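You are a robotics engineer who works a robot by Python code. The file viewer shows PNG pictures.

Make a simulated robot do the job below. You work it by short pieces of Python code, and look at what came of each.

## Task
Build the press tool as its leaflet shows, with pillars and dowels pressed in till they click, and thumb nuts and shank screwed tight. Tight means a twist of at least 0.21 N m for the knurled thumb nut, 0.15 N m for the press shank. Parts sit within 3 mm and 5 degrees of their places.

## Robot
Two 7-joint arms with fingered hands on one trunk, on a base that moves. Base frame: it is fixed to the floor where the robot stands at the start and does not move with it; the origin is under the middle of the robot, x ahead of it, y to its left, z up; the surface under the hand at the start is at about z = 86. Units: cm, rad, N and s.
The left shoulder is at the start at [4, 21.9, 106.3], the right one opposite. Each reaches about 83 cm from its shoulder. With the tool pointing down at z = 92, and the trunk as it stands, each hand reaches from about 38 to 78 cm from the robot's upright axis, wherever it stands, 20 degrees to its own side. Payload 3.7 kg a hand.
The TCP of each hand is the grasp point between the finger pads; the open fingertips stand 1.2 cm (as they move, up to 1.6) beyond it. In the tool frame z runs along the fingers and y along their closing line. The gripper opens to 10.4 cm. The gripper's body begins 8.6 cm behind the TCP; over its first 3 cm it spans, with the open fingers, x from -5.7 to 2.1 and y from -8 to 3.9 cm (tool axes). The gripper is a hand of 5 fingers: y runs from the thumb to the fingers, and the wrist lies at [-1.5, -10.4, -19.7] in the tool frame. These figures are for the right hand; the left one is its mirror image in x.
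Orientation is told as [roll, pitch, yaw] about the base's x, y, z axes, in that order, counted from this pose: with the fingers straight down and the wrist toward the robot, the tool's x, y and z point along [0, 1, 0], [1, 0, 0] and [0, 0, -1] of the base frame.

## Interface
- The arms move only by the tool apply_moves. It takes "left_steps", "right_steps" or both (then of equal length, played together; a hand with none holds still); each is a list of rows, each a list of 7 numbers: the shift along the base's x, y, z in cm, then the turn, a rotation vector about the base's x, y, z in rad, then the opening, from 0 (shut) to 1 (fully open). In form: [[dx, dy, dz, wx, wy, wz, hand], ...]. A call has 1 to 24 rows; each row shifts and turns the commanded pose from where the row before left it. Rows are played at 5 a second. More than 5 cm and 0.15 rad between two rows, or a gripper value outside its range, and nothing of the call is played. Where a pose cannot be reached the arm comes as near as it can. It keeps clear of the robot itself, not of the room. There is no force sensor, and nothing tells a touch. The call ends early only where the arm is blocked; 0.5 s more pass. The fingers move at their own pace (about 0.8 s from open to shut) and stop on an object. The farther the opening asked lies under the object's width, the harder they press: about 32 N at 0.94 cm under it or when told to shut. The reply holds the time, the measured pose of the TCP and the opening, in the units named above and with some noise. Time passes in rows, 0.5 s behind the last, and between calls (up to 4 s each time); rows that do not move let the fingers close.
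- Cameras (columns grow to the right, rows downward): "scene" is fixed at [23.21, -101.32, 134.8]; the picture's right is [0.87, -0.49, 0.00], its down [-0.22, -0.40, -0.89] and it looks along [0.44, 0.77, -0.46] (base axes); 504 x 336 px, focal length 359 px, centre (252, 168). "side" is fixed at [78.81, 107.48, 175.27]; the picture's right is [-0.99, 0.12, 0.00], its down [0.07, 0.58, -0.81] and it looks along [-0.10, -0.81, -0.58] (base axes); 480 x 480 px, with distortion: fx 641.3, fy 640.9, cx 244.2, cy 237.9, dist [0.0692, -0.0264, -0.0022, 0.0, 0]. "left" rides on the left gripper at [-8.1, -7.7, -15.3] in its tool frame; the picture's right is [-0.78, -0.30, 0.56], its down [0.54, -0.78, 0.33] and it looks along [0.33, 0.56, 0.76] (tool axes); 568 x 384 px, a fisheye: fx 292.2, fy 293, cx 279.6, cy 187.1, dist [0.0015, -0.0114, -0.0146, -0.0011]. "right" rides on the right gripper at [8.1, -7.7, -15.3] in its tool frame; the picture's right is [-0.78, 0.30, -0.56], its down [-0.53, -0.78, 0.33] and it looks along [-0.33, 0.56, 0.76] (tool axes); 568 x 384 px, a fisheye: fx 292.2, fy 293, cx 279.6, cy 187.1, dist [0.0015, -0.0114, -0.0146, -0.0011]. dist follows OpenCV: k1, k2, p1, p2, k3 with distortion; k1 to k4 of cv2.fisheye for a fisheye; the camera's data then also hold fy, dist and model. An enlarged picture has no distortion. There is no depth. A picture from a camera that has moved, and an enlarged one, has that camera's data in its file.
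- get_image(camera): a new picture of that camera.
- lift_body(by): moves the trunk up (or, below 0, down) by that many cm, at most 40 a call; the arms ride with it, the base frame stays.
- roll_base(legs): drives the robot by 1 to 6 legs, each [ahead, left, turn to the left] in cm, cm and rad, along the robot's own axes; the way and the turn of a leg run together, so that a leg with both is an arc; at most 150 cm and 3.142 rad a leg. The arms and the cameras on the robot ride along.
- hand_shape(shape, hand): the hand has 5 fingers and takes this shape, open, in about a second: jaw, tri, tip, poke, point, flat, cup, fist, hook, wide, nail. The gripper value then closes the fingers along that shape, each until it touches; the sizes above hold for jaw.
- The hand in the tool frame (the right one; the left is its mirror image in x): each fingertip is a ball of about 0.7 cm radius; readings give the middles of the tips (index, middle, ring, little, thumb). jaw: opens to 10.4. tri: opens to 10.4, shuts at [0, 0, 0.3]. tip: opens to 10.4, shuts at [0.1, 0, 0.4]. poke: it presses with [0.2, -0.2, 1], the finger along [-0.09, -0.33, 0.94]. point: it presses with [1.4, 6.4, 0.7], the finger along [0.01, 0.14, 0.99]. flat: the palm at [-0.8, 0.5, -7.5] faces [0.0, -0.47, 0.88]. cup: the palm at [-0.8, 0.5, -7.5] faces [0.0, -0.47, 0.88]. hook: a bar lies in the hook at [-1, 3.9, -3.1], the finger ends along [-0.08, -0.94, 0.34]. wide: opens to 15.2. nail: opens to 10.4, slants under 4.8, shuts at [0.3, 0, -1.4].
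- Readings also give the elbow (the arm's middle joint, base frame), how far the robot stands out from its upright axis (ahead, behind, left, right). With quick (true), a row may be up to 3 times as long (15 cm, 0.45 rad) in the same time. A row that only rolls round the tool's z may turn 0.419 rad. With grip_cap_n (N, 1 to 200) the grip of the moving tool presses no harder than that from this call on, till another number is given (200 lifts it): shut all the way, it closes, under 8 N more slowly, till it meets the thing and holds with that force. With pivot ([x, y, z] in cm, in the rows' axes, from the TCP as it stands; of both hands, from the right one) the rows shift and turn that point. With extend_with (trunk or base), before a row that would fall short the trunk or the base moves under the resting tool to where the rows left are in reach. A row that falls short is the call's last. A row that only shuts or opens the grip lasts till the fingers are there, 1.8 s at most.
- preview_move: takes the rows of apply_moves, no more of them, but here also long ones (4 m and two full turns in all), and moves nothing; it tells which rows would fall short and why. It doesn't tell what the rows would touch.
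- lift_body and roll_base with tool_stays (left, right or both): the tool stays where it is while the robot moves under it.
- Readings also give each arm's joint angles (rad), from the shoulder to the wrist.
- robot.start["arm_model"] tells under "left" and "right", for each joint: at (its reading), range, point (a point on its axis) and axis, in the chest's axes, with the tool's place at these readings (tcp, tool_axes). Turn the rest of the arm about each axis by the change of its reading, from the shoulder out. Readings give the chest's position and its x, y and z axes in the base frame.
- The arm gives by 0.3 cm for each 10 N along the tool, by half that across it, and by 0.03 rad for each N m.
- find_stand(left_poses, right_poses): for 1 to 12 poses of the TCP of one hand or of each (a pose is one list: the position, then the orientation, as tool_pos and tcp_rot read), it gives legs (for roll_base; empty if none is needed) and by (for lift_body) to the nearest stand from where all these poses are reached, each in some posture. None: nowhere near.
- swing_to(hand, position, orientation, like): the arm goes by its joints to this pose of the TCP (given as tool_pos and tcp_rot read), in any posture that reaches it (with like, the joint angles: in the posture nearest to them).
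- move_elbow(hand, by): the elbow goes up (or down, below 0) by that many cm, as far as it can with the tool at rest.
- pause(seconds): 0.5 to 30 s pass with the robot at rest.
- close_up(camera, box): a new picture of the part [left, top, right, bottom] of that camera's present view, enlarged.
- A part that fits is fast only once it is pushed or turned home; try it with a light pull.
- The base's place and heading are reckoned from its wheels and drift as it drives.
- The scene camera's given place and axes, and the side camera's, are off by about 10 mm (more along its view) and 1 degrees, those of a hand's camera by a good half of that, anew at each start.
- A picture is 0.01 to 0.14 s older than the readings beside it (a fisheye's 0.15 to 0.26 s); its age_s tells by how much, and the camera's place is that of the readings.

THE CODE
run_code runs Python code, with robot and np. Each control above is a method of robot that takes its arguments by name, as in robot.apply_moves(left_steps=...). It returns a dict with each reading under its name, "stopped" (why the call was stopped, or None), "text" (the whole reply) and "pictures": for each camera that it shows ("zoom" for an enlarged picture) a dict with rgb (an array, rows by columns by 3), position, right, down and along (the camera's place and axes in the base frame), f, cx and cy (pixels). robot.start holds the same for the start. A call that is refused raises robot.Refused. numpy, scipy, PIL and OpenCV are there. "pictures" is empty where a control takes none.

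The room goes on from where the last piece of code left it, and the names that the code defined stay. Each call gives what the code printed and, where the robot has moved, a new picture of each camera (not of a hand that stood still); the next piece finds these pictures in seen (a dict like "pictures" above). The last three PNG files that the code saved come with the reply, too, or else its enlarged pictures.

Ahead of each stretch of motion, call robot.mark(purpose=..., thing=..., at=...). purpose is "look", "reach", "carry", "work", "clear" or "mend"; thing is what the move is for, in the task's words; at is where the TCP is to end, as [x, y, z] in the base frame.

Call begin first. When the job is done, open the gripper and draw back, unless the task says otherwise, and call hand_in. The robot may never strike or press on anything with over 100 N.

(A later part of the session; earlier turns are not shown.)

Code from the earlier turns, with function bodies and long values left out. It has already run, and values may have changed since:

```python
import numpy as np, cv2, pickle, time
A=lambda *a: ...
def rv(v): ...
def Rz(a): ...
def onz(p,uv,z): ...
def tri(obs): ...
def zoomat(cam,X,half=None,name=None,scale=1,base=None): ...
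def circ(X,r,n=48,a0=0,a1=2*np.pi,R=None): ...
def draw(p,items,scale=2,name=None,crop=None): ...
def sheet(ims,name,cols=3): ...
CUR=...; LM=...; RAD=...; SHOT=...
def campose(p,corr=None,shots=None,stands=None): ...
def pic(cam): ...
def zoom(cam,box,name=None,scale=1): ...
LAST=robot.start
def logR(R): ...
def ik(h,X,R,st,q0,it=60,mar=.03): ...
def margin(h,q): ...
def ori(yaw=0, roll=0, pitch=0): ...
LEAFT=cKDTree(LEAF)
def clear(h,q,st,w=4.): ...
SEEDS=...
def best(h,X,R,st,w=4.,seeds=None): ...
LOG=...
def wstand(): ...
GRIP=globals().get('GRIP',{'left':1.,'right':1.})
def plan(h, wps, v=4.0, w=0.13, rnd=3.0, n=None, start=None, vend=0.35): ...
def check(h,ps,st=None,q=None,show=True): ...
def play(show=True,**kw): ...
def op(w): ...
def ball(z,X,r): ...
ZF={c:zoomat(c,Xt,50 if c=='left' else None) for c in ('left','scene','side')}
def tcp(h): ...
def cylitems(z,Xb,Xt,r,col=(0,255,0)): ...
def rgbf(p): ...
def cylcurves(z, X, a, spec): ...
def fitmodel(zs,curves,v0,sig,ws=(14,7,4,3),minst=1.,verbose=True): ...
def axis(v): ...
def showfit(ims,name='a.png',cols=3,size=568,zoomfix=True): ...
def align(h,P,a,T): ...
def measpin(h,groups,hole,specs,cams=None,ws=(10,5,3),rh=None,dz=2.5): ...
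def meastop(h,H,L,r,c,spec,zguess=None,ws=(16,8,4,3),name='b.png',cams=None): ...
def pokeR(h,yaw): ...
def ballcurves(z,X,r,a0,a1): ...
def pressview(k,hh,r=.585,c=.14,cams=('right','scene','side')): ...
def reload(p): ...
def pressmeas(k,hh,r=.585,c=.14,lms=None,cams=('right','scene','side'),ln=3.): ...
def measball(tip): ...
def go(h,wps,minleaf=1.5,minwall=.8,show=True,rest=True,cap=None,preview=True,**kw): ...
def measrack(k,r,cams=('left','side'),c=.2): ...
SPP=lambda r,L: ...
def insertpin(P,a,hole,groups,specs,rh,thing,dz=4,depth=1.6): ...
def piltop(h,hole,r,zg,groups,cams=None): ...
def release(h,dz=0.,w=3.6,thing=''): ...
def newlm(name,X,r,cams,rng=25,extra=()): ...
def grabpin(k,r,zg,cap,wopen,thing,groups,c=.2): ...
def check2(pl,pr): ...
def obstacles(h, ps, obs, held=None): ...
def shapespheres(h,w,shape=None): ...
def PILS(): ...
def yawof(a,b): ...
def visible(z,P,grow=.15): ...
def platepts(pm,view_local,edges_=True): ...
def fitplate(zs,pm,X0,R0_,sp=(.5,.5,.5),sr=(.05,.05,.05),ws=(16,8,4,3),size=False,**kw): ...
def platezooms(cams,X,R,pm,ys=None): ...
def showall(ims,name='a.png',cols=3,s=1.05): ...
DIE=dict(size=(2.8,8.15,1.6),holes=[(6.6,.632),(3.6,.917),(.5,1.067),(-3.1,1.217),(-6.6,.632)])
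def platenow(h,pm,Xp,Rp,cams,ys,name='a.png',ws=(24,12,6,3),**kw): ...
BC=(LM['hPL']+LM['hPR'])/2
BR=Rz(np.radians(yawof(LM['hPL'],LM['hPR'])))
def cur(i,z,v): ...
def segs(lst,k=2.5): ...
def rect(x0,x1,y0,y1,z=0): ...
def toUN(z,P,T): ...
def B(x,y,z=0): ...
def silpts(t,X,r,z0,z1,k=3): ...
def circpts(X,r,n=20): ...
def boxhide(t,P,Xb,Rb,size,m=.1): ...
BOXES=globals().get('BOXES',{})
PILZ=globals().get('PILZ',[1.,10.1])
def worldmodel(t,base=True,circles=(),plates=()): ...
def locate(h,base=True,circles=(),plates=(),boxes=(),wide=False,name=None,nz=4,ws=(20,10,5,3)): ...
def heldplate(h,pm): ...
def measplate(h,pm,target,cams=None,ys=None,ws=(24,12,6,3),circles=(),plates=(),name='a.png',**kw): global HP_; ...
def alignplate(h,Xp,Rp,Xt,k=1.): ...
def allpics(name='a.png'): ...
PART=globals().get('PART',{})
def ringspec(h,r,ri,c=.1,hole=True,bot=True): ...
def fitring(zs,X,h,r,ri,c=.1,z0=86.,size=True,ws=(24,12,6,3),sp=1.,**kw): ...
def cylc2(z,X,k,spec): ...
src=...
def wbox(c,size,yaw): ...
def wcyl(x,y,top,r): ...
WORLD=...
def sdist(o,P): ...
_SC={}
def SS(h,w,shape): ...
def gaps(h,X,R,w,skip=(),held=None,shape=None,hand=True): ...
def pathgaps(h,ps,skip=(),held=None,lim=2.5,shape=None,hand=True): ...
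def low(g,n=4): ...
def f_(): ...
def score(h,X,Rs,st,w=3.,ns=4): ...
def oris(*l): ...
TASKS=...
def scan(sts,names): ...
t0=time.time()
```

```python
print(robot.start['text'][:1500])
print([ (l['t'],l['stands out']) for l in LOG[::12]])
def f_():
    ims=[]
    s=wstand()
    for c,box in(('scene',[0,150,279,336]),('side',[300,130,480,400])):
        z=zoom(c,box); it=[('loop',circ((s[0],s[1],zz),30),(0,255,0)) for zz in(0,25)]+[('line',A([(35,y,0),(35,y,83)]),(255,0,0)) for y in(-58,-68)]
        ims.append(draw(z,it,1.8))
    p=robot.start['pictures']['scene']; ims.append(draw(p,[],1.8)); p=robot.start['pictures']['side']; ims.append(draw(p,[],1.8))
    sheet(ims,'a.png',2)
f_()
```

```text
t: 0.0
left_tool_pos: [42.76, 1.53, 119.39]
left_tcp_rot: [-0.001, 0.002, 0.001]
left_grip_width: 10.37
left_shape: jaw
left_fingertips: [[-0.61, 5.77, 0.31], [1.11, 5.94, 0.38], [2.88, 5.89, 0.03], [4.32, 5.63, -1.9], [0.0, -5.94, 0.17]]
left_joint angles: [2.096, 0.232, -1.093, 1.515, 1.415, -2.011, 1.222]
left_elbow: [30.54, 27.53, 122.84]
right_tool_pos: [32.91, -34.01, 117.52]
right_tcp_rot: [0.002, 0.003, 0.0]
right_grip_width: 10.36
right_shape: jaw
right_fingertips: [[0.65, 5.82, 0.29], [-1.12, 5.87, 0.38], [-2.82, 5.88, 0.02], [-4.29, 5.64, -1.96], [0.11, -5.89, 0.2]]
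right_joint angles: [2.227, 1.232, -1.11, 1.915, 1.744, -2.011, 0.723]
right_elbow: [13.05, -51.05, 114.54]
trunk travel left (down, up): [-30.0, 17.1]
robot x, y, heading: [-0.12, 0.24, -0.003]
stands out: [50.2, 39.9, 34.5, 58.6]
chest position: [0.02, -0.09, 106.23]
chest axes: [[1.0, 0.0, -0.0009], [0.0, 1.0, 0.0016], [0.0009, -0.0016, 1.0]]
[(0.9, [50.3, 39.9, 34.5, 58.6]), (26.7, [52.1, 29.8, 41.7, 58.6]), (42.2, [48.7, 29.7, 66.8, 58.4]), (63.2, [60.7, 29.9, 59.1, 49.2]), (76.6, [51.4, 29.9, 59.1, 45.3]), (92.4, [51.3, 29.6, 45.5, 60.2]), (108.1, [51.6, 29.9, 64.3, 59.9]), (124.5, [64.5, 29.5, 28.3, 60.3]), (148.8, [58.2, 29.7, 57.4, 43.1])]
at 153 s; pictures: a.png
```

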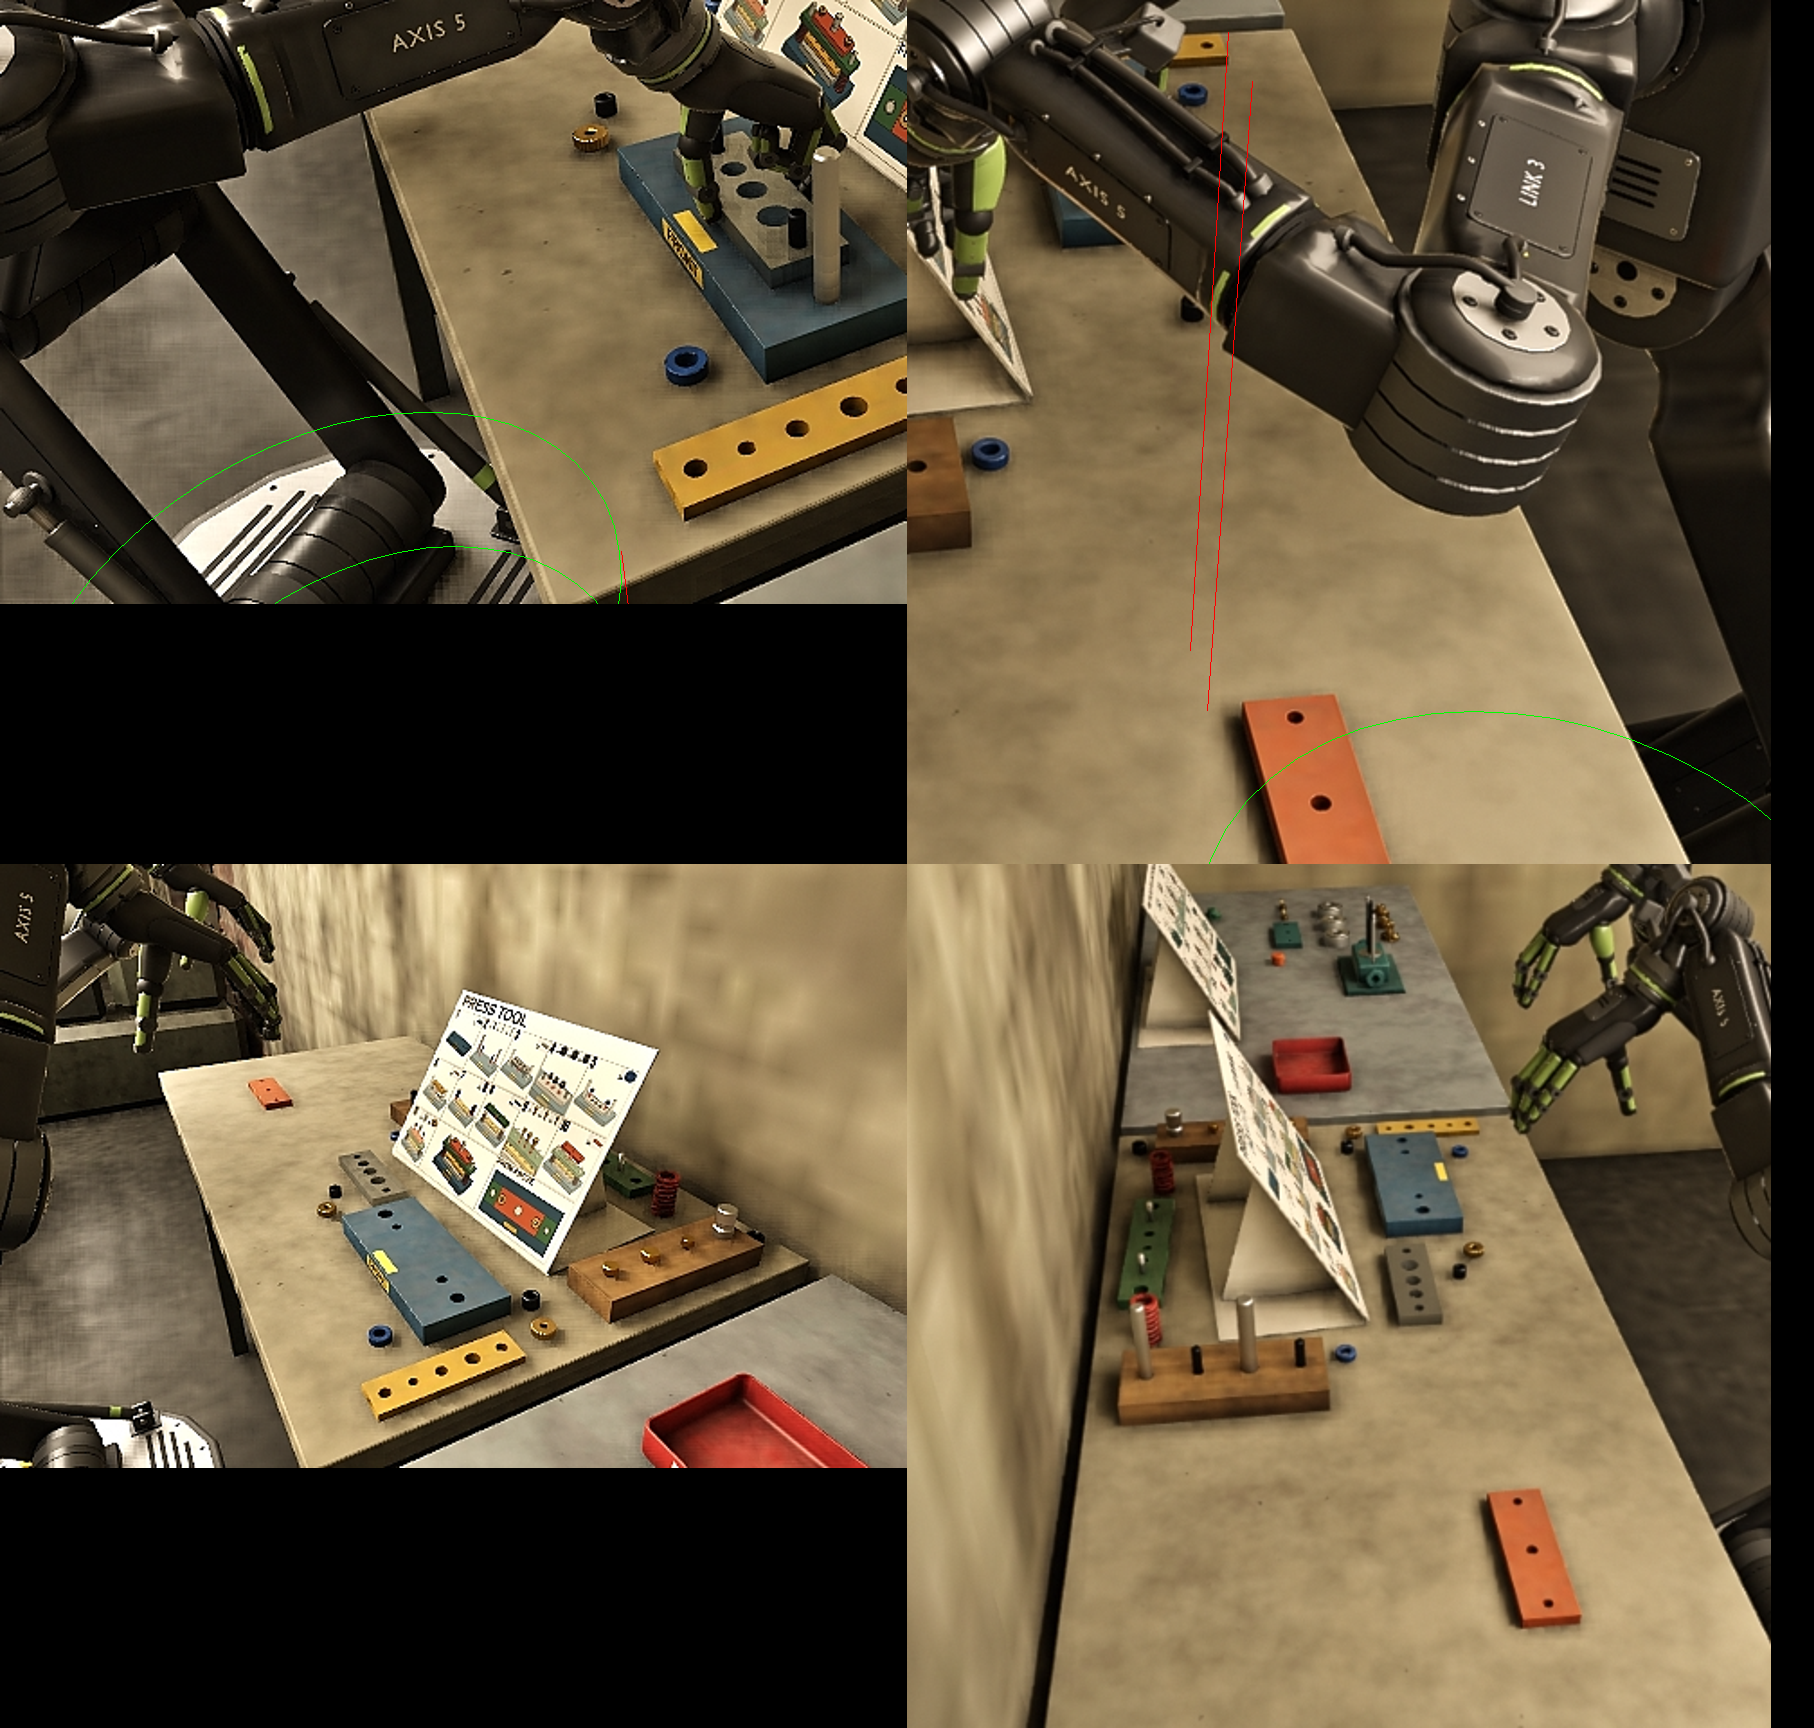

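```python
TASKS.update(insL=('right',B(0,-3.1,3),oris((45,-12,0),(125,-12,0),(135,-12,0))),pil=('right',B(0,-10.5,17),oris(60,90,120)),pilB=('right',B(0,-10.5,5.5),oris(60,90,120)),
 pS=('right',(80.87,-57.22,90.5),oris(20,50,80)),shank=('right',(86.86,-57.48,92.7),oris(20,50,80)),pins=('right',B(0,3.6,12),oris(30,55,125)),pinsL=('right',B(0,-3.1,9),oris(30,55,125)),shI=('right',B(0,0,15),oris(30,60,90,120)),
 pilL=('left',B(0,10.5,17),oris(-30,-60,-90)))
scan([(x,y,122,hd) for x,y in[(26,-26),(30,-24),(33,-22),(36,-22)] for hd in(-20,-10,0,10,20)],['bushL','insL','sprR','pil','pilB','pS','pins','pinsL','shank','shI','spL','spLp','sprL','pilL'])
```

```text
(26, -26, 122, -20) bushL -9.0 insL 2.6 sprR -9.0 pil 3.8 pilB 2.6 pS 2.8 pins 2.6 pinsL 5.3 shank 1.1 shI 3.1 spL 1.5 spLp 2.9 sprL 3.5 pilL -9.0
(26, -26, 122, -10) bushL -9.0 insL 3.4 sprR -1.1 pil 2.8 pilB 3.1 pS 2.8 pins 3.3 pinsL 3.1 shank 5.4 shI 3.1 spL 1.5 spLp 2.7 sprL 3.5 pilL 0.8
(26, -26, 122, 0) bushL -9.0 insL 2.6 sprR 2.7 pil 2.9 pilB 3.2 pS 2.8 pins 2.4 pinsL 2.5 shank 5.4 shI 2.1 spL 1.5 spLp 1.7 sprL 2.5 pilL 2.1
(26, -26, 122, 10) bushL -9.0 insL 1.4 sprR 2.8 pil 1.8 pilB 2.2 pS 2.8 pins 1.0 pinsL 1.2 shank 5.4 shI 0.8 spL 1.5 spLp 0.5 sprL 2.1 pilL 3.4
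(26, -26, 122, 20) bushL 1.7 insL 0.5 sprR 3.5 pil 1.0 pilB 1.4 pS 2.8 pins -9.0 pinsL -9.0 shank 5.4 shI -9.0 spL 1.5 spLp -9.0 sprL -9.0 pilL 4.0
(30, -24, 122, -20) bushL -9.0 insL 2.5 sprR -1.1 pil 3.2 pilB 3.5 pS 2.8 pins 2.7 pinsL 4.0 shank 5.4 shI 2.5 spL 1.6 spLp 2.3 sprL 3.5 pilL -9.0
(30, -24, 122, -10) bushL -9.0 insL 2.7 sprR 2.7 pil 3.1 pilB 3.4 pS 2.8 pins 2.3 pinsL 2.6 shank 5.4 shI 2.1 spL 1.6 spLp 1.6 sprL 3.5 pilL -9.0
(30, -24, 122, 0) bushL -9.0 insL 1.4 sprR 2.7 pil 1.9 pilB 2.3 pS 2.8 pins 0.9 pinsL 1.2 shank 5.4 shI 0.7 spL 1.5 spLp -0.5 sprL 3.5 pilL 1.4
(30, -24, 122, 10) bushL 1.7 insL 0.4 sprR 3.5 pil 1.0 pilB 1.3 pS 2.8 pins -9.0 pinsL -9.0 shank 5.4 shI -9.0 spL 1.5 spLp -9.0 sprL 2.5 pilL 1.9
(30, -24, 122, 20) bushL 1.7 insL -9.0 sprR 3.5 pil 0.4 pilB 0.8 pS 2.8 pins -9.0 pinsL -9.0 shank 5.4 shI -9.0 spL 1.6 spLp -9.0 sprL 2.1 pilL 1.6
(33, -22, 122, -20) bushL -9.0 insL 2.7 sprR 2.7 pil 2.6 pilB 3.0 pS 2.8 pins 2.6 pinsL 3.0 shank 5.4 shI 2.5 spL 1.6 spLp 1.5 sprL 3.5 pilL -9.0
(33, -22, 122, -10) bushL -9.0 insL 1.9 sprR 2.7 pil 2.5 pilB 2.8 pS 2.8 pins 1.2 pinsL 1.6 shank 5.4 shI 1.1 spL 1.6 spLp -0.8 sprL 3.5 pilL -9.0
(33, -22, 122, 0) bushL 1.7 insL 0.7 sprR 3.3 pil 1.4 pilB 1.8 pS 2.8 pins -9.0 pinsL 0.4 shank 5.4 shI -9.0 spL 1.6 spLp -9.0 sprL 3.5 pilL -1.1
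(33, -22, 122, 10) bushL 1.7 insL -9.0 sprR 3.5 pil 0.6 pilB 1.0 pS 2.8 pins -9.0 pinsL -9.0 shank 5.4 shI -9.0 spL 1.5 spLp -9.0 sprL 3.5 pilL -1.4
(33, -22, 122, 20) bushL 1.7 insL -9.0 sprR 3.5 pil -9.0 pilB 0.6 pS 2.8 pins -9.0 pinsL -9.0 shank 5.0 shI -9.0 spL 1.5 spLp -9.0 sprL 2.5 pilL -1.9
(36, -22, 122, -20) bushL -9.0 insL 2.2 sprR 2.7 pil 2.8 pilB 3.1 pS 2.8 pins 1.5 pinsL 2.0 shank 5.4 shI 1.4 spL 1.2 spLp -1.3 sprL 3.5 pilL -9.0
(36, -22, 122, -10) bushL 1.7 insL 0.9 sprR 3.0 pil 1.6 pilB 1.9 pS 2.8 pins -9.0 pinsL 0.6 shank 5.4 shI -9.0 spL 1.6 spLp -9.0 sprL 3.5 pilL -9.0
(36, -22, 122, 0) bushL 1.7 insL -9.0 sprR 3.5 pil 0.5 pilB 0.9 pS 2.8 pins -9.0 pinsL -9.0 shank 5.4 shI -9.0 spL 1.6 spLp -9.0 sprL 3.5 pilL -2.5
(36, -22, 122, 10) bushL 1.7 insL -9.0 sprR 3.5 pil -9.0 pilB 0.3 pS 2.8 pins -9.0 pinsL -9.0 shank 5.4 shI -9.0 spL 1.5 spLp -9.0 sprL 3.5 pilL -2.5
(36, -22, 122, 20) bushL 1.7 insL -9.0 sprR 3.5 pil -9.0 pilB -9.0 pS 2.8 pins -9.0 pinsL -9.0 shank 4.4 shI -9.0 spL 1.5 spLp -9.0 sprL 3.2 pilL -2.5
at 153 s; pictures: none, as the robot has not moved
```

```python
def ytab(h,X,w,skip,yaws,roll=0,pitch=0,st=None):
    st=wstand() if st is None else st
    for y in yaws:
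        R=ori(y,roll,pitch); Xt=A(X)-R@A(0,0,.37); g=gaps(h,Xt,R,w,skip=skip+('bench',),shape='tri'); b=best(h,Xt,R,st,w,seeds=SEEDS[:4]); print('  ',y,low(g,3),'arm %.1f'%b[0])
print('bushM'); ytab('right',(59.99,-53.66,87.3),3.2,('bushM',),range(-10,101,10))
print('insM'); ytab('right',B(0,.5,1.6+.8),3.0,('die',),range(-40,71,15))
print('bushS left'); ytab('left',(49.34,-17.1,87.3),3.2,('bushS',),range(-150,1,15))
print('insS left'); ytab('left',B(0,3.6,1.6+.8),2.7,('die',),range(-150,1,15))
print('bushS right'); ytab('right',(49.34,-17.1,87.3),3.2,('bushS',),range(-30,100,20))
print('insS right'); ytab('right',B(0,3.6,1.6+.8),2.7,('die',),range(-30,100,20))
```

```text
bushM
   -10 {'base': -0.68, 'PR': 0.1, 'blockB': 1.9} arm 4.0
   0 {'base': -0.72, 'PR': 0.84, 'blockB': 1.96} arm 3.7
   10 {'base': -0.39, 'PR': 1.2, 'blockB': 1.87} arm 3.4
   20 {'base': 0.1, 'PR': 1.19, 'nutR': 1.84} arm -9.0
   30 {'base': 0.58, 'nutR': 1.4, 'PR': 1.45} arm -9.0
   40 {'nutR': 1.0, 'base': 1.06, 'PR': 1.82} arm -9.0
   50 {'nutR': 0.68, 'base': 1.51, 'blockB': 2.1} arm -9.0
   60 {'nutR': 0.48, 'base': 1.9, 'blockB': 2.08} arm -9.0
   70 {'nutR': 0.41, 'blockB': 2.09, 'base': 2.14} arm -9.0
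   80 {'nutR': 0.47, 'base': 1.71, 'blockB': 2.19} arm -9.0
   90 {'nutR': 0.67, 'base': 1.17, 'blockB': 2.54} arm -9.0
   100 {'base': 0.66, 'nutR': 0.98, 'leaf': 2.6} arm -9.0
insM
   -40 {'base': 1.69, 'DR': 2.71, 'DL': 3.25} arm 7.1
   -25 {'base': 1.69, 'DR': 2.54, 'PR': 3.96} arm 7.6
   -10 {'base': 1.69, 'DR': 2.88, 'PR': 4.47} arm 8.1
   5 {'base': 1.69, 'DR': 3.64, 'DL': 4.13} arm 8.8
   20 {'base': 1.69, 'DL': 3.46, 'DR': 4.18} arm 9.2
   35 {'base': 1.69, 'DL': 2.69, 'DR': 4.27} arm 8.7
   50 {'base': 1.69, 'DL': 2.05, 'DR': 3.48} arm 8.0
   65 {'DL': 1.66, 'base': 1.69, 'DR': 2.83} arm 6.7
bushS left
   -150 {'nutL': 0.84, 'base': 5.34, 'PL': 6.1} arm 4.8
   -135 {'nutL': 0.8, 'base': 5.58, 'PL': 5.98} arm 3.9
   -120 {'nutL': 0.96, 'base': 6.13, 'PL': 6.48} arm 2.9
   -105 {'nutL': 0.77, 'base': 6.34, 'PL': 7.46} arm 2.1
   -90 {'nutL': 0.93, 'base': 6.45, 'PL': 7.82} arm 1.4
   -75 {'nutL': 1.37, 'base': 6.34, 'PL': 7.93} arm 0.9
   -60 {'nutL': 1.99, 'base': 6.45, 'PL': 7.81} arm 0.8
   -45 {'nutL': 2.61, 'base': 6.79, 'PL': 8.02} arm 0.9
   -30 {'nutL': 3.25, 'base': 7.32, 'PL': 8.53} arm 1.0
   -15 {'nutL': 3.25, 'base': 8.02, 'PL': 9.23} arm 0.4
   0 {'nutL': 2.59, 'PL': 8.67, 'base': 8.83} arm 1.0
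insS left
   -150 {'DL': 1.31, 'base': 1.69, 'PL': 3.29} arm 6.2
   -135 {'DL': 0.69, 'base': 1.69, 'PL': 2.06} arm 5.7
   -120 {'DL': -0.01, 'PL': 0.86, 'base': 1.69} arm 6.3
   -105 {'DL': -0.65, 'PL': -0.11, 'base': 1.69} arm 6.6
   -90 {'DL': -0.97, 'PL': -0.46, 'base': 1.69} arm 6.6
   -75 {'DL': -0.58, 'PL': 0.02, 'base': 1.69} arm 6.6
   -60 {'DL': 0.11, 'PL': 1.04, 'base': 1.69} arm 6.5
   -45 {'DL': 0.79, 'base': 1.69, 'PL': 2.05} arm 5.2
   -30 {'DL': 1.4, 'base': 1.69, 'PL': 1.82} arm 3.5
   -15 {'PL': 1.45, 'base': 1.69, 'DL': 1.9} arm 2.1
   0 {'PL': 1.05, 'DL': 1.63, 'base': 1.69} arm 1.0
bushS right
   -30 {'nutL': 3.25, 'base': 5.32, 'PL': 6.2} arm 3.7
   -10 {'nutL': 3.05, 'base': 5.52, 'PL': 6.01} arm 5.2
   10 {'nutL': 2.13, 'base': 6.25, 'PL': 6.79} arm 5.4
   30 {'nutL': 1.31, 'PL': 6.34, 'base': 7.43} arm 6.2
   50 {'nutL': 0.84, 'PL': 4.64, 'base': 6.76} arm 6.6
   70 {'nutL': 0.91, 'PL': 2.8, 'base': 6.14} arm 5.9
   90 {'nutL': 1.49, 'PL': 2.06, 'base': 5.94} arm 4.9
insS right
   -30 {'DL': 1.4, 'base': 1.69, 'PL': 3.48} arm 7.1
   -10 {'base': 1.69, 'DL': 1.98, 'PL': 4.41} arm 7.4
   10 {'DL': 1.25, 'base': 1.69, 'PL': 3.86} arm 8.4
   30 {'DL': 0.48, 'base': 1.69, 'PL': 2.87} arm 8.8
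   50 {'DL': -0.34, 'base': 1.69, 'PL': 2.02} arm 8.0
   70 {'DL': -0.92, 'PL': 1.56, 'base': 1.69} arm 6.6
   90 {'DL': -0.56, 'base': 1.69, 'PL': 1.8} arm 4.3
at 153 s; pictures: none, as the robot has not moved
```

```python
src='''
def cylPT(t,X,a,spec):
    n=np.cross(a,X-t); n/=np.linalg.norm(n); f=np.cross(n,a); d=abs((X-t)@f); f=f*np.sign((X-t)@f); Ps=[];Ts=[]; steep=abs((X-t)@a)>d
    for it in spec:
        if it[0] in('bot','top'):
            sg=1 if it[0]=='bot' else -1; it=('near' if sg>0 else 'far',)+((it[1]+sg*it[3],it[2]) if steep else (it[1],it[2]-it[3]))+tuple(it[4:])
        if it[0]=='sil':
            s=np.linspace(it[1],it[2],max(int(abs(it[2]-it[1])*10),6))[:,None]; r=it[3]; k=min(r/d,.9)
            for sg in ((1,-1) if len(it)<5 else (it[4],)):
                P=X+s*a+r*(sg*n*np.sqrt(1-k*k)-f*k); Ps.append(P); Ts.append(np.tile(a,(len(P),1)))
        else:
            ha=np.radians(it[3] if len(it)>3 else (180 if it[0]=='all' else 70)); an=np.linspace(-ha,ha,max(int(ha*16),8))[:,None]+(np.pi if it[0]=='near' else 0)+(np.radians(it[4]) if len(it)>4 else 0)
            Ps.append(X+it[1]*a+it[2]*(np.cos(an)*f+np.sin(an)*n)); Ts.append(-np.sin(an)*f+np.cos(an)*n)
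    return np.vstack(Ps),np.vstack(Ts)
UP=A(0,0,1.)
EXTRA=globals().get('EXTRA',[])
def worldmodel(t,base=True,circles=(),plates=()):
    Ps=[]
    if base:
        P,T=segs(rect(-5.49,5.49,-13,13),2); L,TL=segs(rect(-5.092,-3.876,-2.51,2.51,.02),5); Ps.append((np.vstack([P,L])@BR.T+BC,np.vstack([T,TL])@BR.T))
        for y,r in((10.5,.995),(-10.5,.795)): Ps.append(silpts(t,B(0,y),r,BC[2]+PILZ[0],BC[2]+PILZ[1]))
    for k in circles: Ps.append(circpts(LM[k],RAD[k]))
    for pm,X,R in plates:
        P,T=platepts(pm,np.zeros(3)); Ps.append((P@R.T+X,T@R.T))
    for e in EXTRA:
        Ps.append(segs(e) if isinstance(e,list) else cylPT(t,A(e[0]),UP,e[1]))
    return np.vstack([p[0] for p in Ps]),np.vstack([p[1] for p in Ps])
def loc(h,extra=(),**kw):
    EXTRA[:]=list(extra); kw.setdefault('name','b.png')
    try: return locate(h,**kw)
    finally: EXTRA[:]=[]
def hidden(z,P,skip=()):
    t=campose(z)[1]; D=t-P; L=np.linalg.norm(D,axis=1,keepdims=True); D=D/L; s=np.arange(.25,14,.12); Q=(P[:,None]+s[None,:,None]*D[:,None]).reshape(-1,3); hid=np.zeros(len(P),bool)
    for n,o in WORLD.items():
        if n not in skip and np.linalg.norm(o[1]-P.mean(0))<30: hid|=(sdist(o,Q).reshape(len(P),-1)<0).any(1)
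    return hid
def fitobj(zs,X,spec,a=UP,sp=(.5,.5,.3),st=.05,ws=(16,8,4,3),skip=(),grow=.05,zmin=None,**kw):
    specs=spec if isinstance(spec[0],list) else [spec]*len(zs); Z=[]
    for z,s in zip(zs,specs):
        if z is None: continue
        t=campose(z)[1]; P,T=cylPT(t,A(X),A(a),s); m=visible(z,P,grow)&~hidden(z,P,skip)
        if zmin is not None: m&=P[:,2]>zmin
        if m.sum()>5: Z.append((z,s,t,m))
    def cur(i,z,v):
        P,T=cylPT(Z[i][2],v[:3],axis(v),Z[i][1]); return toUN(z,P[Z[i][3]],T[Z[i][3]])
    v,ims=fitmodel([z[0] for z in Z],cur,[*X,a[0]/a[2],a[1]/a[2]],[*sp,st,st],ws=ws,**kw); return v[:3],axis(v),ims
RING=dict(bushS=(1.6,.885,.52),bushM=(1.6,1.035,.67),bushL=(1.6,1.185,.82),spL=(1.,1.3,.71),spR=(1.,1.3,.71))
def rspec(n): return ringspec(*RING[n])
DIEP=(DIE,B(0,0,1.6),BR)
def tips(h): X,R=tcp(h); return A(LAST[h+'_fingertips'])[[0,1,4]]@R.T+X
'''
open('lib15.py','w').write(src); exec(src)
BOXES['die']=(B(0,0,1.6),BR,(2.68,8.05,1.45))
def f_():
    global ps_
    Rg=ori(-8); Xg=A(49.34,-17.1,87.64); X,R=tcp('right'); print(X)
    ps_=plan('right',[(X+A(0,0,.3),None,op(7.2),.4),(X+A(-.5,0,10),None,op(6)),(A(50.5,-33,103),None,op(4)),(Xg+A(0,0,11.5),Rg,op(3.2)),(Xg+A(0,0,2.4),None,None,3)],rnd=4)
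    check('right',ps_); pathgaps('right',ps_,skip=('die','base')); check2([(*tcp('left'),GRIP['left'])],ps_); print(A([[*p[0],p[2]*10.3] for p in ps_]))
f_()
```

```text
[ 52.054 -40.68   90.28 ]
right 15 rows {'leaf': (8.17, 1), 'wall': (40.08, 1), 'chest': (7.2, 15), 'armz': (102.3, 15), '-err': (-0.0, 15), 'jm': (0.4, 11)} q [ 1.102  0.163 -1.626  2.033  0.502 -1.407  1.195] elb [ 22.258 -41.325 108.103]
gaps right {'PL': (1.39, 8), 'bushS': (1.87, 15), 'DR': (2.05, 0)}
arm-arm (13.7, 11)
[[ 52.054 -40.68   90.28    0.   ]
 [ 52.034 -40.68   90.743   7.175]
 [ 51.964 -40.68   92.319   6.985]
 [ 51.813 -40.68   95.261   6.621]
 [ 51.615 -40.616  98.954   6.158]
 [ 51.238 -38.373 101.097   5.399]
 [ 50.756 -34.868 102.338   4.486]
 [ 50.377 -31.305 102.583   3.915]
 [ 50.112 -27.677 101.708   3.732]
 [ 49.847 -24.048 100.827   3.55 ]
 [ 49.582 -20.42   99.946   3.367]
 [ 49.375 -17.583  98.74    3.2  ]
 [ 49.34  -17.1    96.301   3.2  ]
 [ 49.34  -17.1    93.478   3.2  ]
 [ 49.34  -17.1    91.074   3.2  ]
 [ 49.34  -17.1    90.04    3.2  ]]
at 153 s; pictures: none, as the robot has not moved
```

```python
release('right',dz=.15,w=7.2,thing='die plate')
def f_():
    Rg=ori(-8); Xg=A(49.34,-17.1,87.64); X,R=tcp('right')
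    robot.mark(purpose='reach',thing='small die bush',at=list(map(float,Xg)))
    go('right',[(X+A(-.3,0,10.5),None,op(6.5)),(A(50.,-33,103),None,op(4)),(Xg+A(0,0,12),Rg,op(3.2)),(Xg+A(0,0,2.4),None,None,3)],rnd=4)
    loc('right',plates=[DIEP],extra=[((49.34,-17.1,86),rspec('bushS'))])
    zs=[zoomat(c,(49.34,-17.1,87)) for c in('right','scene')]
    P,a,ims=fitobj(zs,A(49.34,-17.1,86),rspec('bushS'),st=.005,skip=('bushS',)); showfit(ims); print(P,tips('right'))
f_()
```

```text
right 14 rows {'leaf': (8.09, 0), 'wall': (40.14, 0), 'chest': (7.23, 14), 'armz': (102.39, 14), '-err': (-0.0, 14), 'jm': (0.4, 10)} q [ 1.108  0.163 -1.626  2.03   0.507 -1.403  1.195] elb [ 22.197 -41.288 108.187]
to [ 49.34 -17.1   90.04] [ 0.  0. -8.]
preview: ['every row is in reach']
t 157.9 stopped None chest [19.0, -0.53, 122.19]
  right [49.52, -16.89, 90.0] [-0.009, 0.004, -0.134] w 3.18 q [1.124, 0.152, -1.632, 2.028, 0.518, -1.412, 1.208] elb [22.94, -41.32, 108.35]
  ! ["right joints allow a turn about the tool's z of: [1.92, -3.316]"]
located right d [ 0.053 -0.141 -0.054] [-0.003 -0.002  0.   ] good 75/97 tcp [ 49.44  -17.031  89.931]
fit [ 49.336 -17.094  86.006   0.004  -0.003] ['right 85/109', 'scene 105/109']
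[ 49.336 -17.094  86.006] [[ 51.859 -16.487  89.528]
 [ 51.608 -18.269  89.524]
 [ 47.074 -16.69   89.676]]
at 158 s; pictures: scene, right, side, b.png, a.png
```

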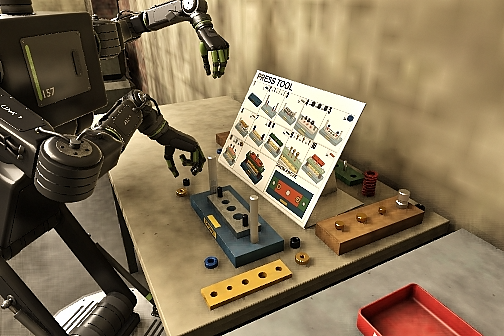

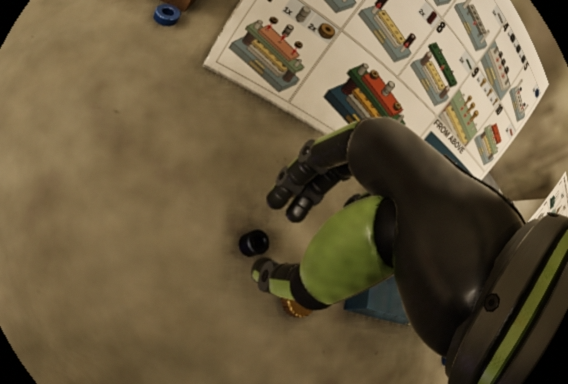

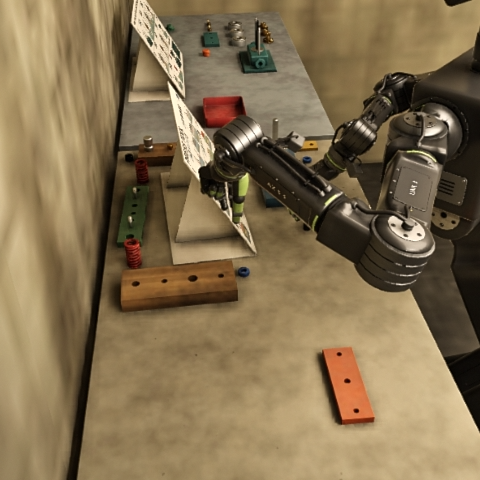

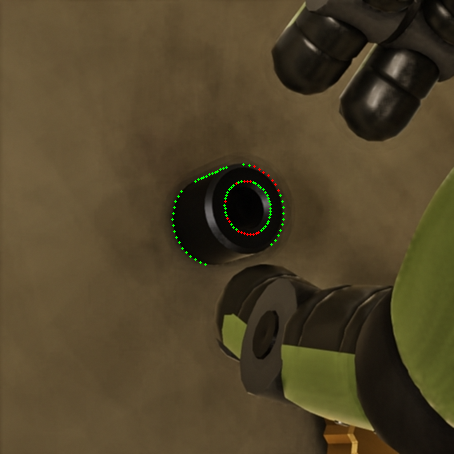

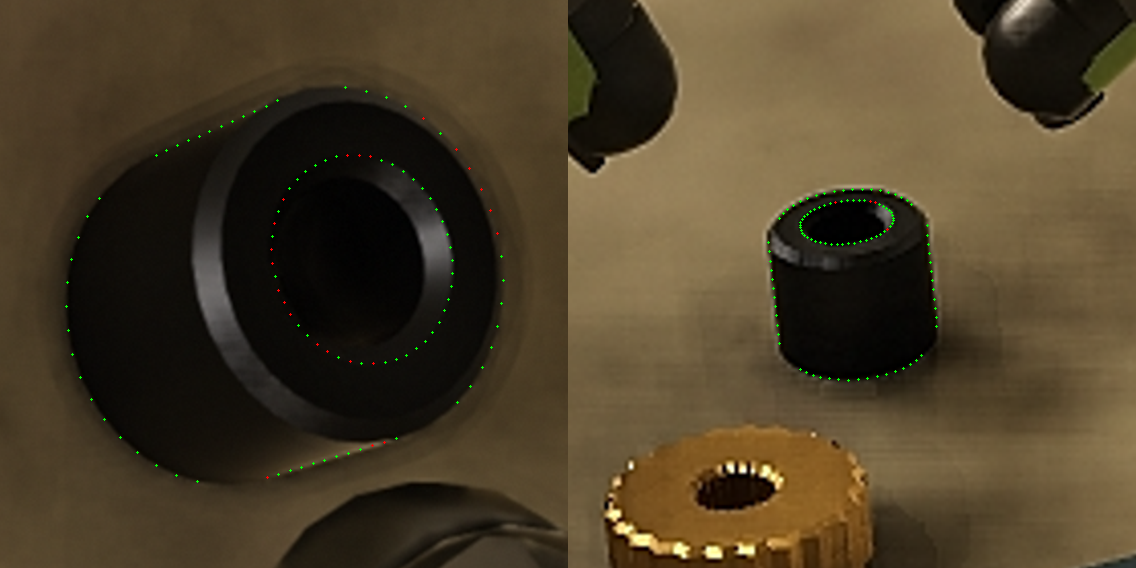

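```python
src='''
def tipview(h,X,cams=None,name='c.png',items=(),scale=1.25):
    ims=[]
    for c in cams or (h,'scene','side'):
        z=zoomat(c,X)
        if z is not None: ims.append(draw(z,[('loop',ball(z,p,.67),(0,255,255)) for p in tips(h)]+list(items),scale*480/max(z['rgb'].shape)))
    sheet(ims,name,3)
def yc(r): return ((r+.67)-np.sqrt((r+.67)**2-.81)-.09)/2
def grip(h,cap,d=(0,0,0)):
    play(**{h:[[*map(float,d),0,0,0,0.]]},grip_cap_n=cap,show=False,hold=1); print('w',LAST[h+'_grip_width'],LAST[h+'_fingertips'])
'''
open('lib16.py','w').write(src); exec(src)
def f_():
    Rg=ori(-8); Xg=A(49.336,-17.094,87.27)-Rg@A(0,yc(.885),.36)
    go('right',[(Xg,Rg,op(2.7),1.2)],rnd=0,preview=False,show=False)
    loc('right',plates=[DIEP],extra=[((49.336,-17.094,86),rspec('bushS'))]); X,R=tcp('right'); print((A(49.336,-17.094,87.6)-X)@R,tips('right'))
    tipview('right',(49.34,-17.1,87.3),('right','scene'))
f_()
```

```text
to [ 49.238 -17.08   87.63 ] [ 0.  0. -8.]
located right d [-0.086 -0.053  0.226] [ 0.001  0.001 -0.   ] good 32/104 tcp [ 49.156 -17.145  87.873]
[0.075 0.172 0.273] [[ 51.236 -16.499  87.478]
 [ 51.088 -18.327  87.464]
 [ 47.038 -16.835  87.63 ]]
at 160 s; pictures: scene, right, side, b.png, c.png
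```

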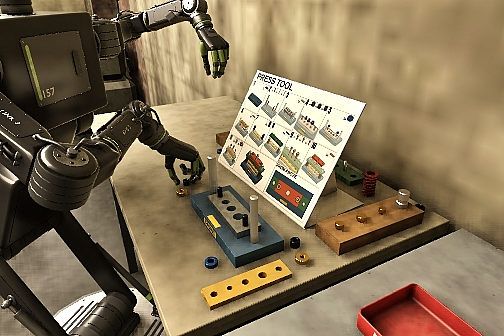

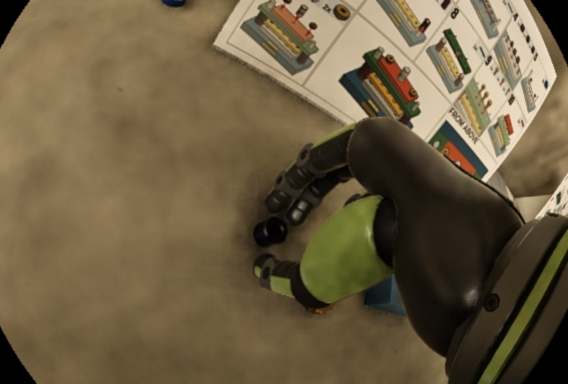

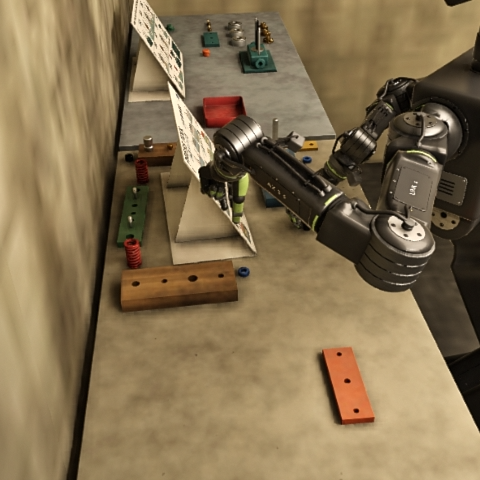

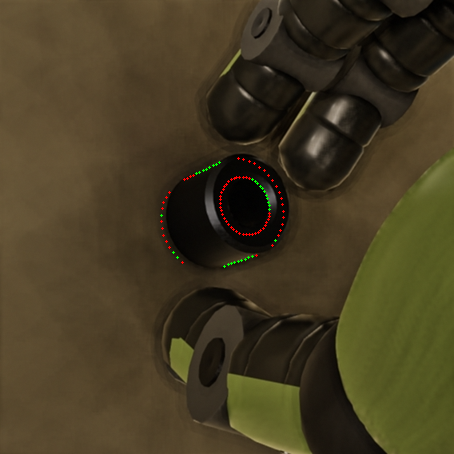

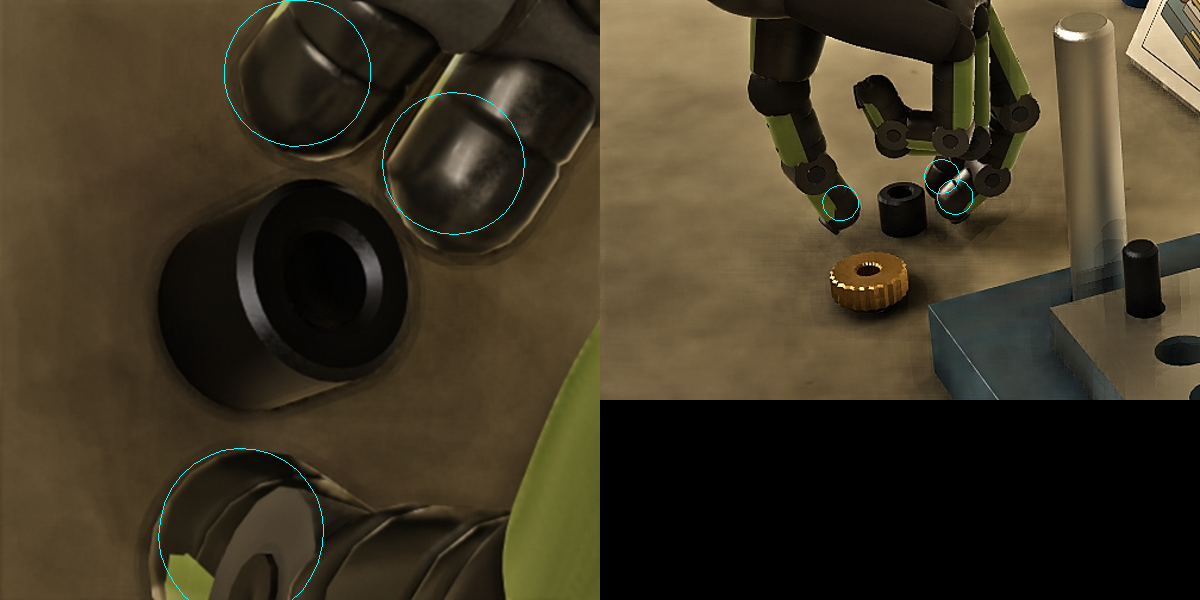

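```python
def f_():
    SHOT[CUR['right']]=A(0,0,0,0,0,-.05)
    z=zoomat('right',(49.34,-17.1,86.8)); sp=ringspec(*RING['bushS'],hole=False)
    P,a,ims=fitobj([z],A(49.336,-17.094,86),sp,sp=(.5,.5,.005),st=.002,skip=('bushS',),ws=(30,16,8,4,3)); print(P)
    SHOT[CUR['right']][3:5]=A(49.336,-17.094)-P[:2]; X,R=tcp('right'); print(X,(A(49.336,-17.094,87.6)-X)@R,tips('right'))
    zs=zoomat('scene',(49.34,-17.1,87.3),half=18)
    sheet([draw(z,[('loop',ball(z,p,.67),(0,255,255)) for p in tips('right')]+cylitems(z,(49.336,-17.094,86),(49.336,-17.094,87.6),.885),1.4),draw(zs,[('loop',ball(zs,p,.67),(0,255,255)) for p in tips('right')],2.2)],'a.png',2)
f_()
```

```text
fit [ 49.401 -17.002  86.      0.      0.   ] ['right 40/59']
[ 49.401 -17.002  86.   ]
[ 49.176 -17.183  87.597] [ 0.111  0.145 -0.003] [[ 51.257 -16.538  87.204]
 [ 51.109 -18.365  87.192]
 [ 47.059 -16.873  87.35 ]]
at 160 s; pictures: none, as the robot has not moved
```

View /workdir/runs/start0/a.png

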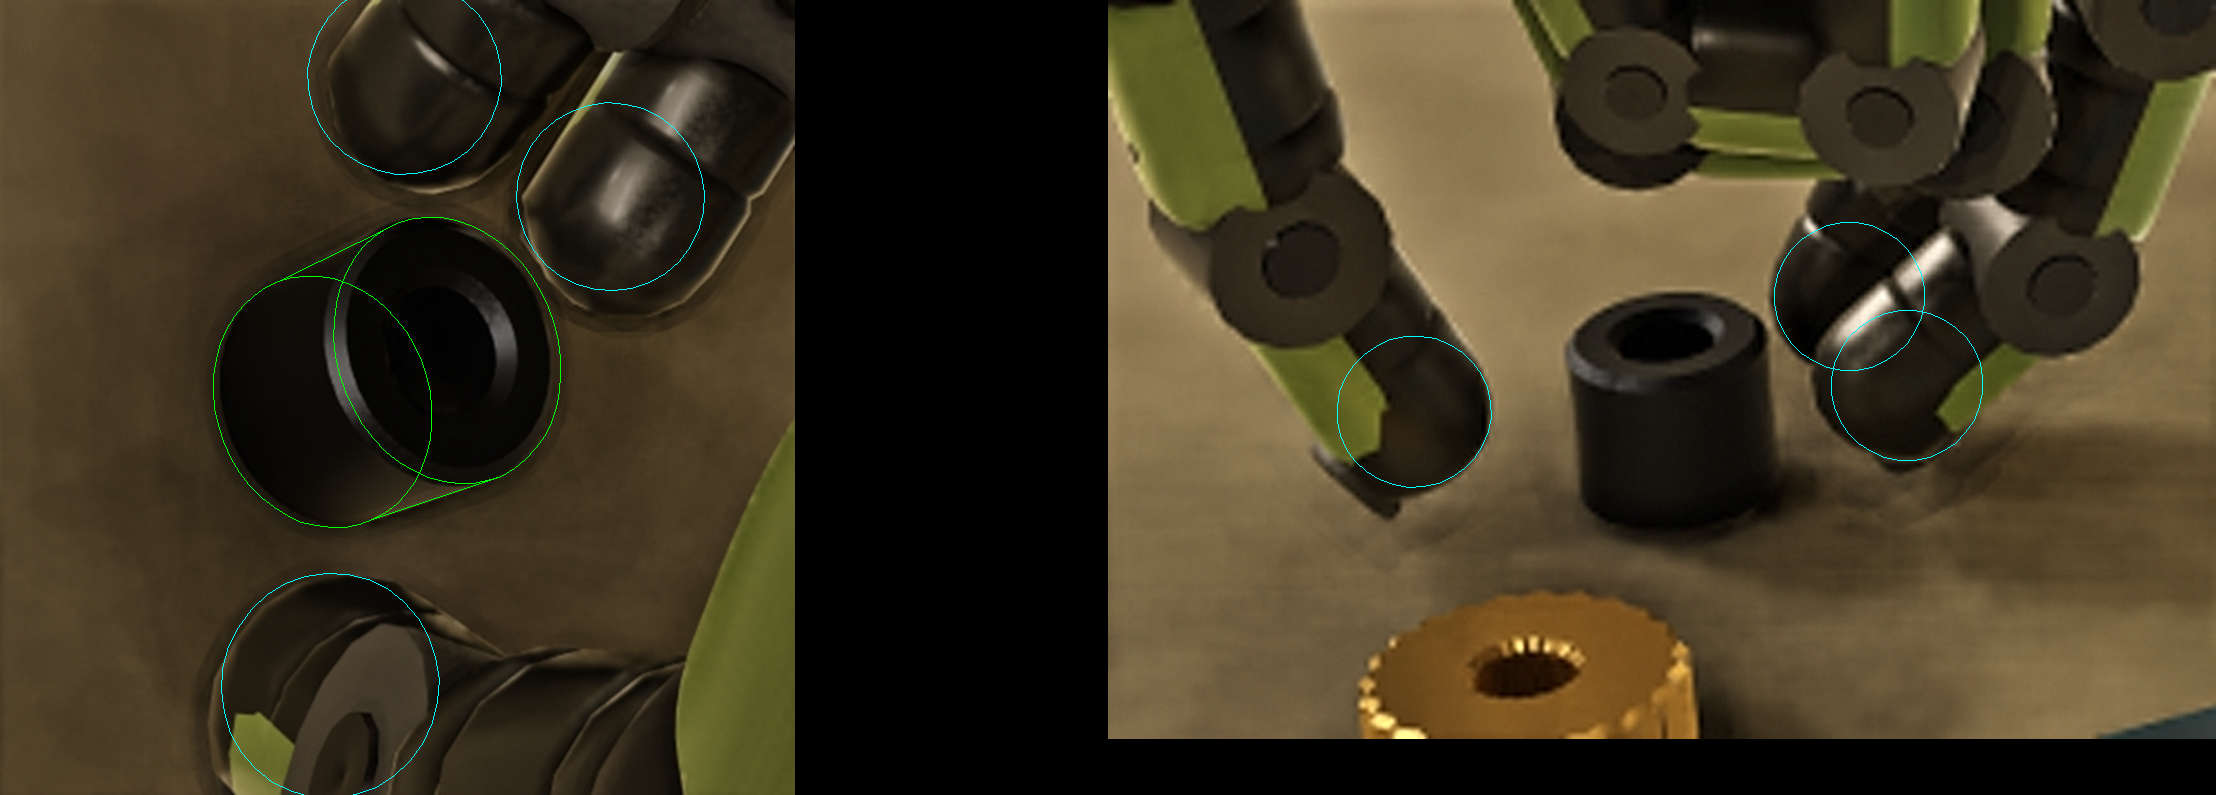

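```python
src='''
HOLD=globals().get('HOLD',{})
def heldobj(h): X,R=tcp(h); return X+R@HOLD[h]['p'],R@HOLD[h]['a']
def sethold(h,P,a): X,R=tcp(h); HOLD[h]=dict(p=(P-X)@R,a=a@R); print('held',HOLD[h])
def placepose(h,Xw,R):
    aw=R@HOLD[h]['a']; R=rv(np.cross(aw,UP))@R; return A(Xw)-R@HOLD[h]['p'],R
def heldspheres(h,hh,r):
    H=HOLD[h]; a=H['a']; u=np.cross(a,[1.,0,0]); u/=np.linalg.norm(u); v=np.cross(a,u); an=np.linspace(0,2*np.pi,12,endpoint=False)[:,None]
    P=np.vstack([H['p']+s*a+r*(np.cos(an)*u+np.sin(an)*v) for s in np.linspace(0,hh,max(int(hh),2))]); return np.hstack([P,np.zeros((len(P),1))])
'''
open('lib16.py','a').write(src); exec(src)
def f_():
    X,R=tcp('right'); d=R@A(.08,0,0); sh=SHOT[CUR['right']].copy()
    grip('right',6,d); SHOT[CUR['right']]=sh
    zs=[zoomat(c,(49.34,-17.1,86.9)) for c in('right','scene')]
    P,a,ims=fitobj(zs,A(49.336,-17.094,86),ringspec(*RING['bushS'],hole=False),sp=(.3,.3,.05),st=.05,skip=('bushS',),ws=(12,6,3)); showfit(ims); sethold('right',P,a)
f_()
```

```text
w 1.17 [[0.89, 1.0, 0.38], [-0.84, 0.98, 0.29], [-2.52, -0.71, -6.16], [-3.64, -0.76, -6.72], [0.0, -1.58, 0.26]]
fit [ 49.074 -17.153  86.015   0.073   0.001] ['right 20/43', 'scene 32/42']
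held {'p': array([ 0.017, -0.134,  1.519]), 'a': array([ 0.013,  0.069, -0.998])}
at 162 s; pictures: scene, right, side, a.png
```

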